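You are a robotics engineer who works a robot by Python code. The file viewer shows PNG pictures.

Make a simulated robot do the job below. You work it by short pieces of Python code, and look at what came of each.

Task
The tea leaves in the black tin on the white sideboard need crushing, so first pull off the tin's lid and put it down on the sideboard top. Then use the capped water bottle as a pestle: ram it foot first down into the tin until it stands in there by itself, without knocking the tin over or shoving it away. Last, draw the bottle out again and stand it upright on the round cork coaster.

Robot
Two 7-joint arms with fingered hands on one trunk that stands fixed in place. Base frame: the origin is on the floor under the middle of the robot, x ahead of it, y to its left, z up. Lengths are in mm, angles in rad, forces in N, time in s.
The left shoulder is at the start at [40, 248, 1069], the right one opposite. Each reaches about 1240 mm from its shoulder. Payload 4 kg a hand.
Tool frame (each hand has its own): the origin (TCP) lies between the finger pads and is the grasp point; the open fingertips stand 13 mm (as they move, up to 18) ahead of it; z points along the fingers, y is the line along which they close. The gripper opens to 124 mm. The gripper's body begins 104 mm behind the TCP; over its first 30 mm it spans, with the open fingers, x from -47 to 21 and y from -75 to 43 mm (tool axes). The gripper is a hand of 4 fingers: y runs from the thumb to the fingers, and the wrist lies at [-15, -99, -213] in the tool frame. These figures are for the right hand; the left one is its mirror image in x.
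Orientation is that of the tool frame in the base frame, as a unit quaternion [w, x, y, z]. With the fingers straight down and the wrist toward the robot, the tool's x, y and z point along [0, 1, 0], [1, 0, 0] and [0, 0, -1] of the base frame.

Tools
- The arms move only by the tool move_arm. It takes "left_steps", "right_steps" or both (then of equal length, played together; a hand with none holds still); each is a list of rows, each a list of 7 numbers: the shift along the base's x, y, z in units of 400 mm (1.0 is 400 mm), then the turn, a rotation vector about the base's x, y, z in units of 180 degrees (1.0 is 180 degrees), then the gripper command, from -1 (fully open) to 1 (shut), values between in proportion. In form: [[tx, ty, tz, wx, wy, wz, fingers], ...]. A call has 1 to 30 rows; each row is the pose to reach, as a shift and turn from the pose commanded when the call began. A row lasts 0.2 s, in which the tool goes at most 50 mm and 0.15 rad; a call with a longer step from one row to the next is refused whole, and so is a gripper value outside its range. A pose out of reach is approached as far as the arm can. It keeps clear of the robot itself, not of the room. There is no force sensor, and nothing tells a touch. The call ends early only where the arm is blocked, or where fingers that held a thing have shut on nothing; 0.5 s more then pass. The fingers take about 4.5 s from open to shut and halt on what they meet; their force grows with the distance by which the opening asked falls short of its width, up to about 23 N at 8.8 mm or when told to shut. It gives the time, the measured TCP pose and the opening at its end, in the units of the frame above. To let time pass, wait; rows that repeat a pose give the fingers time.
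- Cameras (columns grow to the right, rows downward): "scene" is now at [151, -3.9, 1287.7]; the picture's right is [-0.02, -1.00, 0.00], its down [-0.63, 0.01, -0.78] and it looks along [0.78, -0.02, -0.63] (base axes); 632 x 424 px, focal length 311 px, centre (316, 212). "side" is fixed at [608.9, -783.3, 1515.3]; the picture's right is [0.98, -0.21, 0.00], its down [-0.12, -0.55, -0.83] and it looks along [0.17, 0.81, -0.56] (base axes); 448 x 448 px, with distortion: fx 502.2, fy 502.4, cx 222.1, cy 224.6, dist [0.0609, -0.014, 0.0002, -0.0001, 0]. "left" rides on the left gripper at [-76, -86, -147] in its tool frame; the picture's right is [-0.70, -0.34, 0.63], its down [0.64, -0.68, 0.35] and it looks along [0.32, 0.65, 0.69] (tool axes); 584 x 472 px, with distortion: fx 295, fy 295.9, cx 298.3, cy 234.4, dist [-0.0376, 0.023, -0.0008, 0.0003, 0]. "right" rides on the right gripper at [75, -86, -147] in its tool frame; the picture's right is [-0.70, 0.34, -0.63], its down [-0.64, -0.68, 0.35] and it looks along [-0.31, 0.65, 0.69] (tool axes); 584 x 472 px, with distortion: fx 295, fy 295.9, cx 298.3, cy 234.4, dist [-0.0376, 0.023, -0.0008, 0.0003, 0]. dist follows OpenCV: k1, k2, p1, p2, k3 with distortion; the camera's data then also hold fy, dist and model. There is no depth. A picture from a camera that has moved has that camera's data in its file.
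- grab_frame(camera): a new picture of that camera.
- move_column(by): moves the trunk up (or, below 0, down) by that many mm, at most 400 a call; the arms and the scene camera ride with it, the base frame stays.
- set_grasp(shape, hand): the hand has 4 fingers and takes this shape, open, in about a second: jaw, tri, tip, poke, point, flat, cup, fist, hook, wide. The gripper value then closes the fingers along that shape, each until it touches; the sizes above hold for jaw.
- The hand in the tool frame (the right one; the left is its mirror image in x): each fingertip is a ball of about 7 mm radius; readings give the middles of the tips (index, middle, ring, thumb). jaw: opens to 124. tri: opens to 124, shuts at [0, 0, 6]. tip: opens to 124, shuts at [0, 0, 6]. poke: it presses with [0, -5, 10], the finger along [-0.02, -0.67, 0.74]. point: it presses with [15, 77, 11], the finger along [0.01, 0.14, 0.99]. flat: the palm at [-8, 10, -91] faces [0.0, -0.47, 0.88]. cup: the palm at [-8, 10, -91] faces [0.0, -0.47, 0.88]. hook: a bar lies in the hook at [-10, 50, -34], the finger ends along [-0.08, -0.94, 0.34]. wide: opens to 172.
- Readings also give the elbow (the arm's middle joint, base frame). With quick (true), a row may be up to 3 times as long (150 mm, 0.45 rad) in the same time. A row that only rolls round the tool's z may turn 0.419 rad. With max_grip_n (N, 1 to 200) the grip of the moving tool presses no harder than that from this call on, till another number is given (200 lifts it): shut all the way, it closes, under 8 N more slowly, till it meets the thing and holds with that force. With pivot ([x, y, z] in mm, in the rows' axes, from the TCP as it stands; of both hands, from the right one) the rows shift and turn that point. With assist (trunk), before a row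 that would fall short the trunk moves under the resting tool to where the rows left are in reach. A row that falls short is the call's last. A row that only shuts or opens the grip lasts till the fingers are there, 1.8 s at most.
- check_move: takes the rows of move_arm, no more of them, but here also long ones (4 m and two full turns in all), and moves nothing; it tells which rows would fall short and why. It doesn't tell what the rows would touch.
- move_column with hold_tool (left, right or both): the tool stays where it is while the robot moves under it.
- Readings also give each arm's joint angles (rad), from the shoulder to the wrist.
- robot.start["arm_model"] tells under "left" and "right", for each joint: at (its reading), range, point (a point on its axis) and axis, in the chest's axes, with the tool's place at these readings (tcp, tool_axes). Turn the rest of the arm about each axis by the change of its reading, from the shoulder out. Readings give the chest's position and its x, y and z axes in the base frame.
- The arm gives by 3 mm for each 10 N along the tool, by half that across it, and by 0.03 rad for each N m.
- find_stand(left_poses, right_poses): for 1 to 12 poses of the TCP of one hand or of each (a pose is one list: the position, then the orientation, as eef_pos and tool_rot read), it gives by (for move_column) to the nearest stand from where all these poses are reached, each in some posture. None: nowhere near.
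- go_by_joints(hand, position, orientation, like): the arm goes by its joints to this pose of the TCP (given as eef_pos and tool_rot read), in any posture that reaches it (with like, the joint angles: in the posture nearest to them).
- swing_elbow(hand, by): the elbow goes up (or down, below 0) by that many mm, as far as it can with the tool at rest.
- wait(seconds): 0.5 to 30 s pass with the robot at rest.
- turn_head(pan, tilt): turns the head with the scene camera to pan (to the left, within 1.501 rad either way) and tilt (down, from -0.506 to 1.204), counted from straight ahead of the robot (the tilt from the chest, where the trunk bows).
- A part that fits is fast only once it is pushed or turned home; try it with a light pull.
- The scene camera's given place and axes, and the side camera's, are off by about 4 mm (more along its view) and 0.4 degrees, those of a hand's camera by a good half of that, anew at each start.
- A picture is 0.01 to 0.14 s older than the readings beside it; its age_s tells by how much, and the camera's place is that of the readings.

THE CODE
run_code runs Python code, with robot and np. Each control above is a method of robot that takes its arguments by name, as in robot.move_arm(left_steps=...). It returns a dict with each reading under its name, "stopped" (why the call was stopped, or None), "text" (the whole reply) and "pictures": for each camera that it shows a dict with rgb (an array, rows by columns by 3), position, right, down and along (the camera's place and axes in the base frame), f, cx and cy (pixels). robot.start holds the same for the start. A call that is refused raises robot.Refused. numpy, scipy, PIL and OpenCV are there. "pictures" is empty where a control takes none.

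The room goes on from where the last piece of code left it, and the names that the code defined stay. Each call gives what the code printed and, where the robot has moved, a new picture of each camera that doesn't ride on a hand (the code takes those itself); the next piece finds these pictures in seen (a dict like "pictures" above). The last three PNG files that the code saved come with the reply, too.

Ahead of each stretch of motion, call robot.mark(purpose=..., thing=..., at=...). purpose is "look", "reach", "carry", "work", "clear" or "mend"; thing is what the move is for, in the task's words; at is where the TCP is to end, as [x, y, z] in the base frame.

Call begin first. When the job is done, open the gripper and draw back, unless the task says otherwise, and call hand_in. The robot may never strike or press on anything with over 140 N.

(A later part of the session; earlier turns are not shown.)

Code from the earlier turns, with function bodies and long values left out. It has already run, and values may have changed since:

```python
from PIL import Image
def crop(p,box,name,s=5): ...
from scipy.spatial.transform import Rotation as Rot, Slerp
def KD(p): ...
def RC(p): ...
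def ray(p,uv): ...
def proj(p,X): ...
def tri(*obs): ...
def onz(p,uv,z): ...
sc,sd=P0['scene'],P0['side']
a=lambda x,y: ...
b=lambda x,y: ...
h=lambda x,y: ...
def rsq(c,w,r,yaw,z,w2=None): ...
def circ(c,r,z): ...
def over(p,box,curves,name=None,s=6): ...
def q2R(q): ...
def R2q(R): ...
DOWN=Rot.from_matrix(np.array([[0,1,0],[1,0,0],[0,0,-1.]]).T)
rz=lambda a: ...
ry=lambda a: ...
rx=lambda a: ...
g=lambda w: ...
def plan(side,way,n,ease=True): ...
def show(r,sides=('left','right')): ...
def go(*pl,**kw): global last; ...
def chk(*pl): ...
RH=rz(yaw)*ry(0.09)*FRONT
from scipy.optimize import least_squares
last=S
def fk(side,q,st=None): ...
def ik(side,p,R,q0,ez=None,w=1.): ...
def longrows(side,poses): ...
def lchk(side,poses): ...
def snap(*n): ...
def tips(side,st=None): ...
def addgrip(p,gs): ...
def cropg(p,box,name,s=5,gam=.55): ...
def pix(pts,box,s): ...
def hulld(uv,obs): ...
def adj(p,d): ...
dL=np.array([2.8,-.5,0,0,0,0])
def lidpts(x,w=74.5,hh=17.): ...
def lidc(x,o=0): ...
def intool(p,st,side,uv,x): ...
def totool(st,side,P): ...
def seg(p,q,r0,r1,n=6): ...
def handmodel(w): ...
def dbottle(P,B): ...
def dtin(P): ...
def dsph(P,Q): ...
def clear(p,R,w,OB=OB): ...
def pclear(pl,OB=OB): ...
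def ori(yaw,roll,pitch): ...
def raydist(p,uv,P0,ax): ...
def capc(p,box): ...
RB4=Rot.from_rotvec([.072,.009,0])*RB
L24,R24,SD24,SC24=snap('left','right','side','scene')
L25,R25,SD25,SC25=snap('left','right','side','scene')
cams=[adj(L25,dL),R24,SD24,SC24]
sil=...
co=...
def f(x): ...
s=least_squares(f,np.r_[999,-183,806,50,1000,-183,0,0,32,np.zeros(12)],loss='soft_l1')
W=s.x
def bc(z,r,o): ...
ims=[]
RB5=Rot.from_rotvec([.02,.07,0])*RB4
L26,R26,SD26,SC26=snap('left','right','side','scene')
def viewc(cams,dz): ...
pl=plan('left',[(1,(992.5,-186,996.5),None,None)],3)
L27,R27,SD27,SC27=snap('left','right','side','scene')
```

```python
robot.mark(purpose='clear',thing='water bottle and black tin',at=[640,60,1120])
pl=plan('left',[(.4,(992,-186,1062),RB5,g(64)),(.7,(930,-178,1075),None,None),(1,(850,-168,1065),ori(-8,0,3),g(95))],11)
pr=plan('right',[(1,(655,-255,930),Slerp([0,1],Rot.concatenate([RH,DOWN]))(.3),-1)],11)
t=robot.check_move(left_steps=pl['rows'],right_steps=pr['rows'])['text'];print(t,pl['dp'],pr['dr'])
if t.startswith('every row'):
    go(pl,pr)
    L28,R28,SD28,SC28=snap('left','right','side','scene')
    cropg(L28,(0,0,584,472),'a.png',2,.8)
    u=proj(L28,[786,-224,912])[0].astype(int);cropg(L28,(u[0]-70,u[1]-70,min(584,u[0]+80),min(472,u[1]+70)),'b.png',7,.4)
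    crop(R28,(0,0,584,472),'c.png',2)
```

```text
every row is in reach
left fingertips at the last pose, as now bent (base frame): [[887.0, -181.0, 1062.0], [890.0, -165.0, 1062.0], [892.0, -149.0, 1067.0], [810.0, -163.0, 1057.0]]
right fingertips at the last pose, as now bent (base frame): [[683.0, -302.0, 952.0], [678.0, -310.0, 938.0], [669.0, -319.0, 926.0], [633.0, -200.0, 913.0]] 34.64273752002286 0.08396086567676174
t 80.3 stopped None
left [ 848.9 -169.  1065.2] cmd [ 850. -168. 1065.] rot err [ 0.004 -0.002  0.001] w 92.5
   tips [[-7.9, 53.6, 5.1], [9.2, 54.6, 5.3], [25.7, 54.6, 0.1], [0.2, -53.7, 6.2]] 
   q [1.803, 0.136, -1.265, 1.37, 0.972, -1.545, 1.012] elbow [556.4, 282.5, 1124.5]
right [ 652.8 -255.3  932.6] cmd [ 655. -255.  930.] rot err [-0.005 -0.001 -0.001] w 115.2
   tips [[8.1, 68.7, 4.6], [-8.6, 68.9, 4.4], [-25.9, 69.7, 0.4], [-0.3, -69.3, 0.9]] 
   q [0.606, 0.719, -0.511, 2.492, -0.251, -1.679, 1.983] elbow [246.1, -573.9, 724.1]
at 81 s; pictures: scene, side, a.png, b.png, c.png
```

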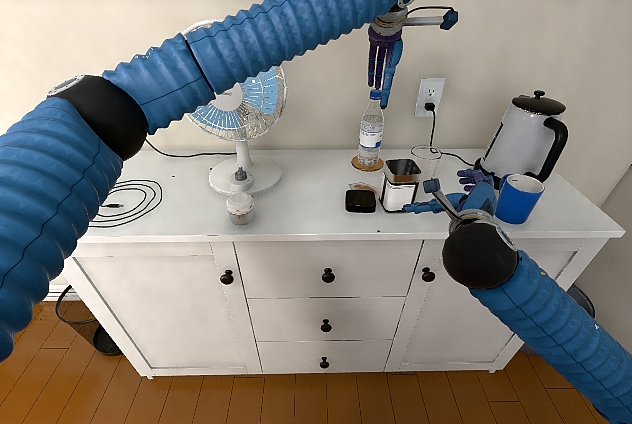

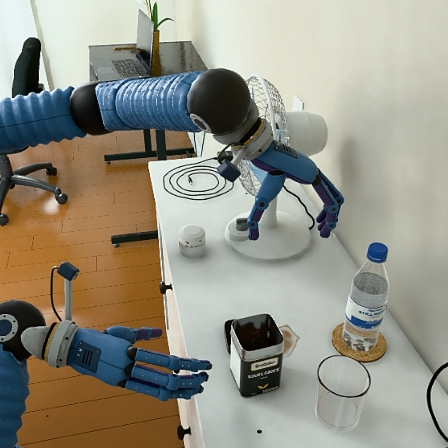

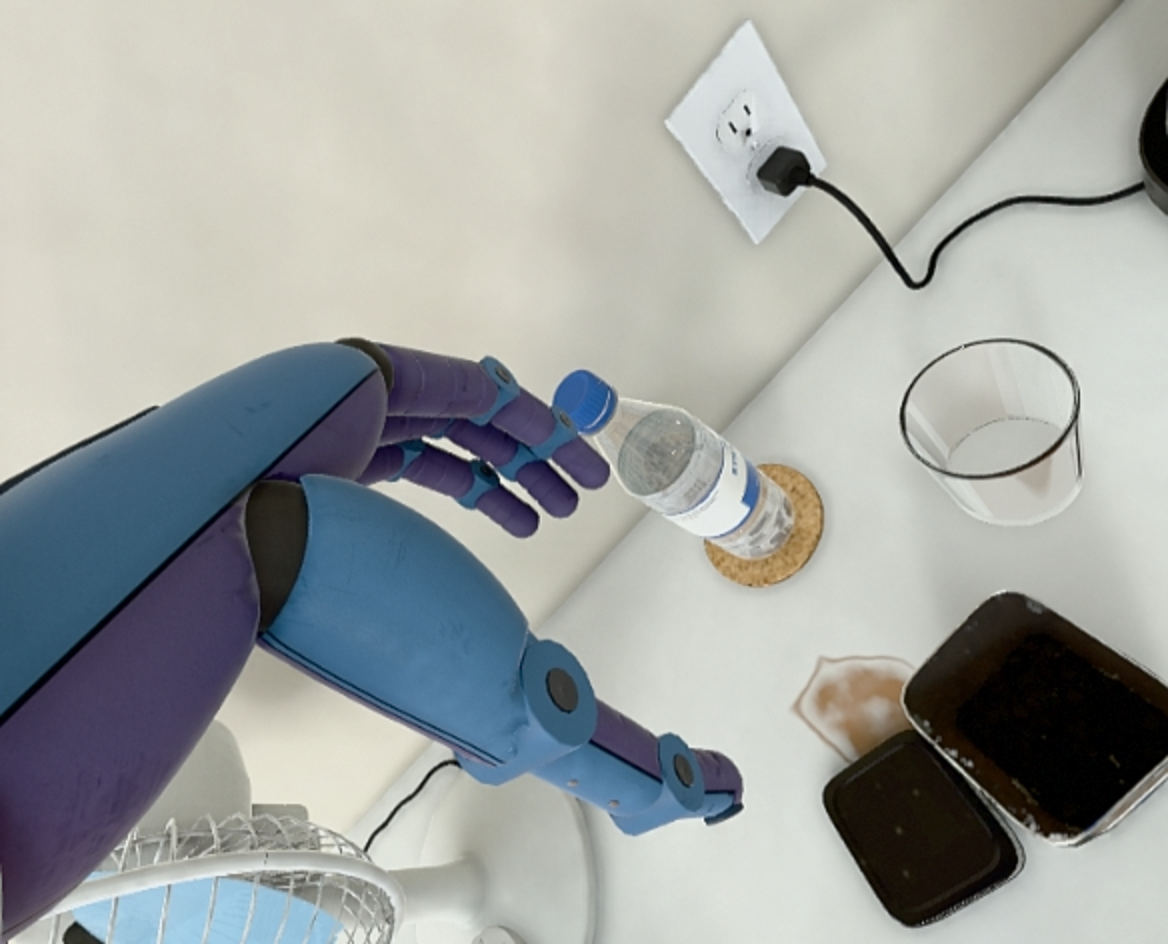

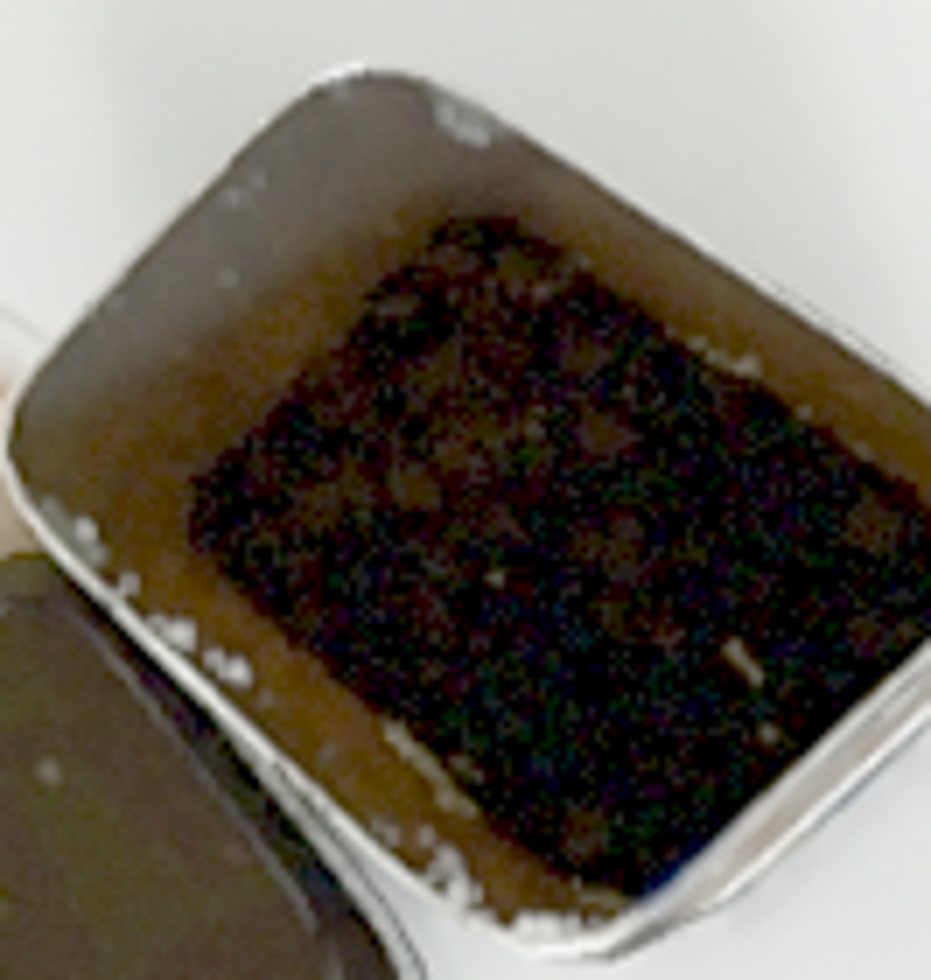

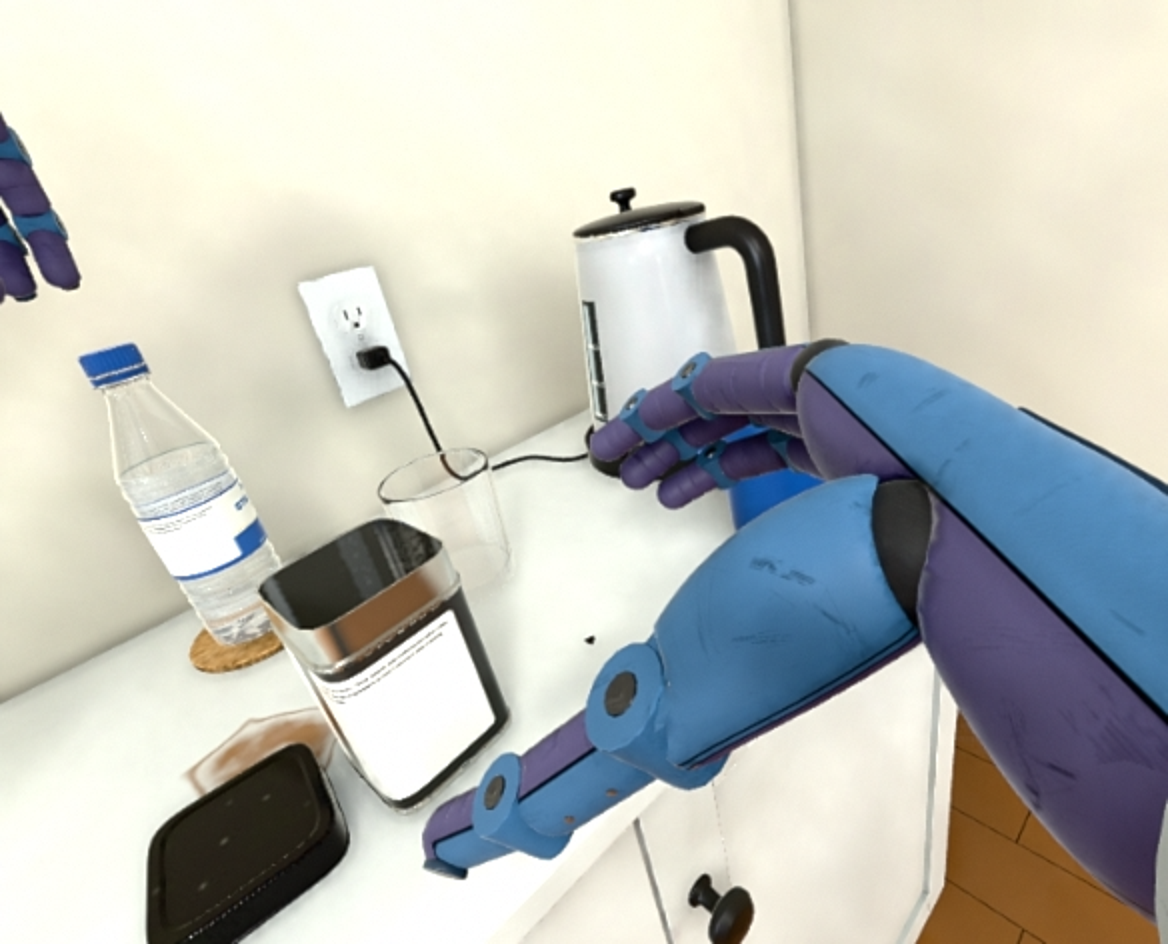

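```python
robot.mark(purpose='clear',thing='water bottle and black tin',at=[660,20,1120])
go(plan('left',[(1,(660,20,1120),DOWN,-1)],10))
L29,R29,SD29,SC29=snap('left','right','side','scene')
Image.fromarray(np.vstack([over(sc,(0,0,632,260),[],None,2),over(SC29,(0,0,632,424),[],None,2)])).save('a.png')
Image.fromarray(np.hstack([over(sd,(130,150,448,448),[],None,2),over(SD29,(130,150,448,448),[rsq((778,-218),75,14,-.03,913)],None,2)])).save('b.png')
```

```text
t 83.9 stopped None
left [ 659.4   19.7 1119.7] cmd [ 660.   20. 1120.] rot err [ 0.003 -0.003 -0.004] w 123.8
   tips [[-8.2, 69.2, 5.2], [8.8, 69.5, 4.9], [25.8, 70.1, 0.7], [-0.3, -69.1, 1.7]] 
   q [1.958, 0.548, -1.292, 1.963, 1.267, -1.752, 1.333] elbow [485.0, 490.9, 1189.5]
right [ 654.4 -254.9  931.4] cmd [ 655. -255.  930.] rot err [-0.004 -0.    -0.006] w 115.2
   tips [[8.1, 68.7, 4.6], [-8.6, 68.9, 4.4], [-25.9, 69.7, 0.4], [-0.3, -69.3, 0.9]] 
   q [0.597, 0.721, -0.51, 2.489, -0.253, -1.672, 1.988] elbow [244.6, -577.4, 720.7]
at 85 s; pictures: scene, side, a.png, b.png
```

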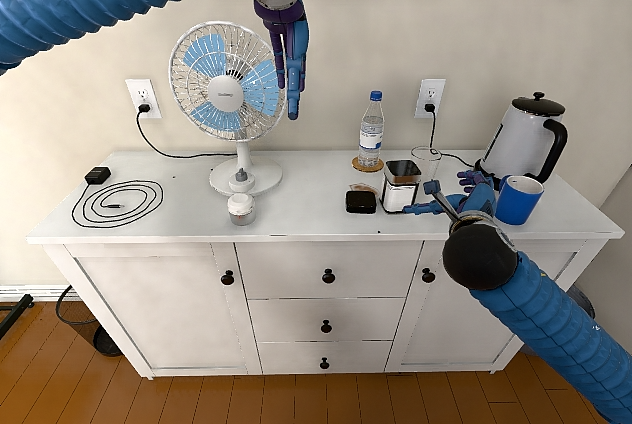

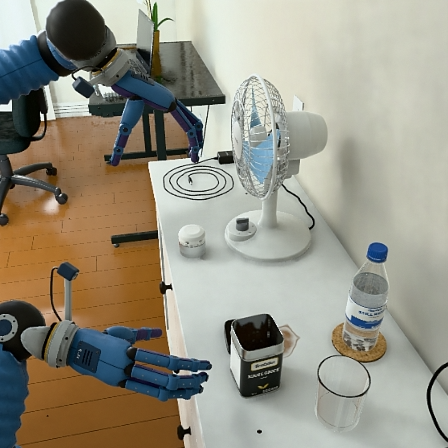

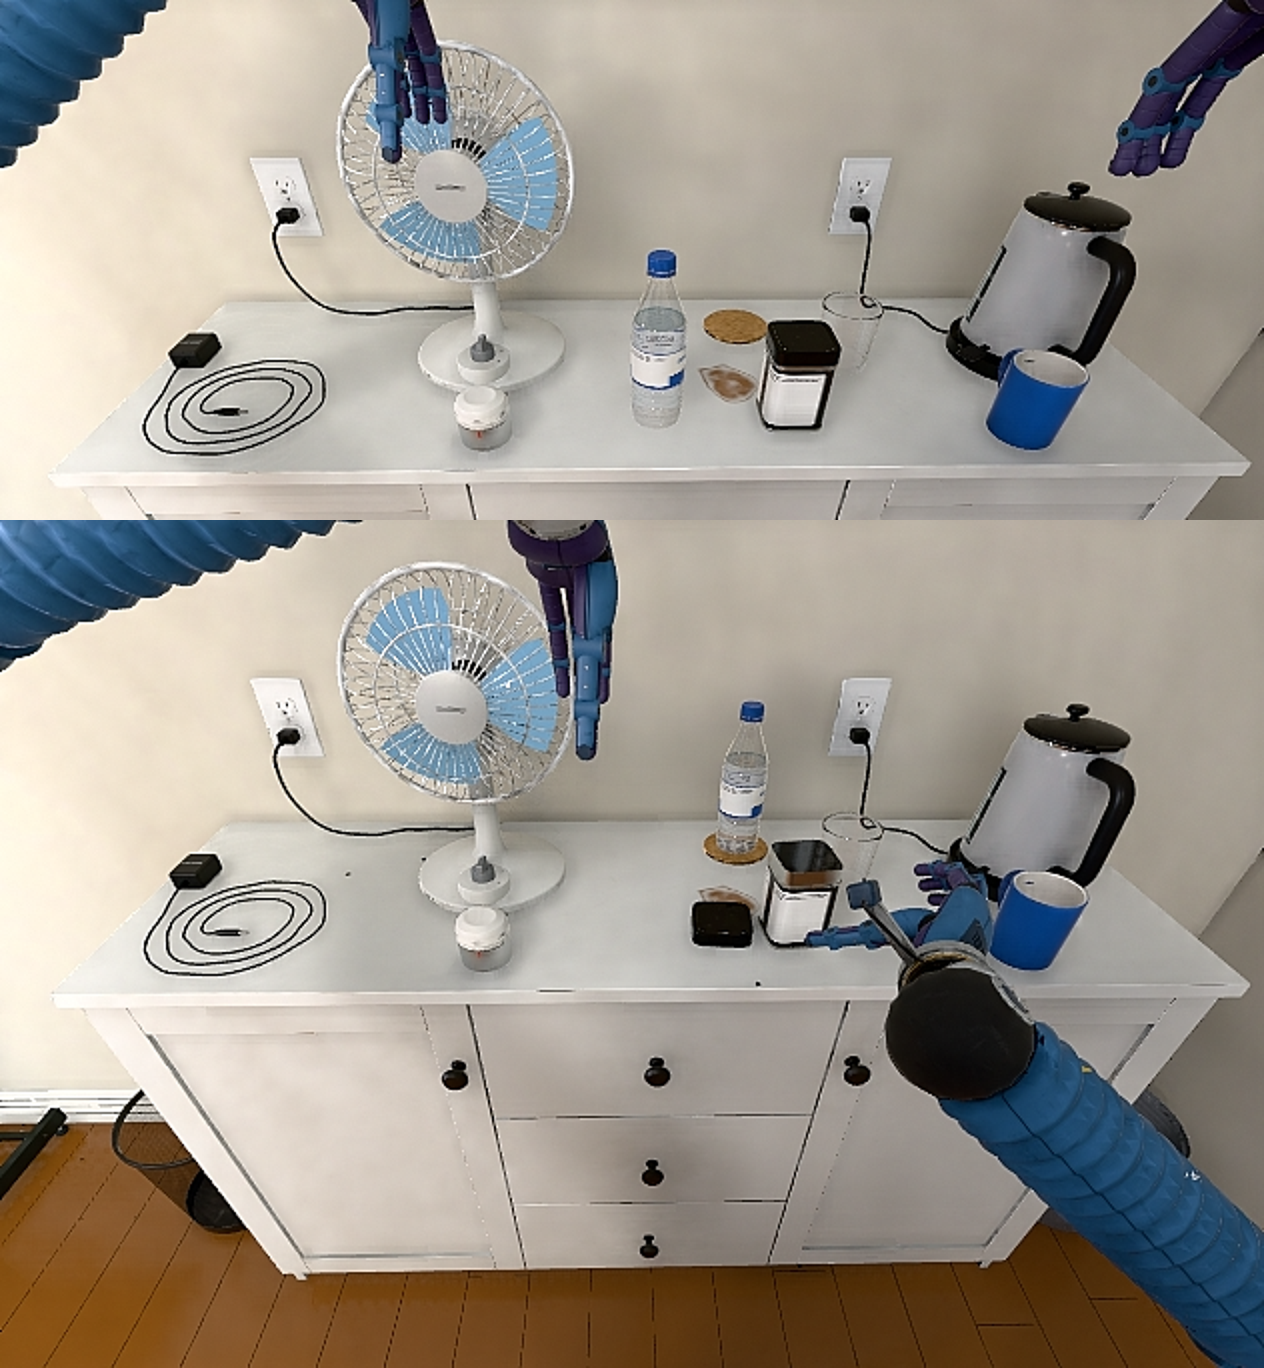

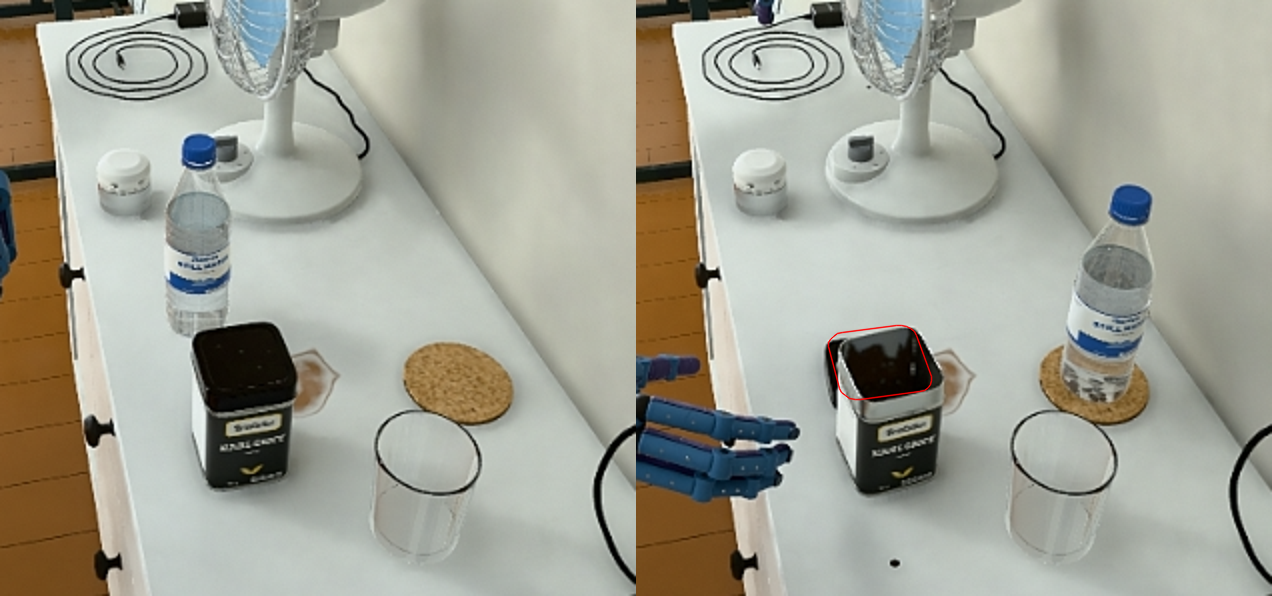

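Request:
hand_in()

```text
Handed in.
```

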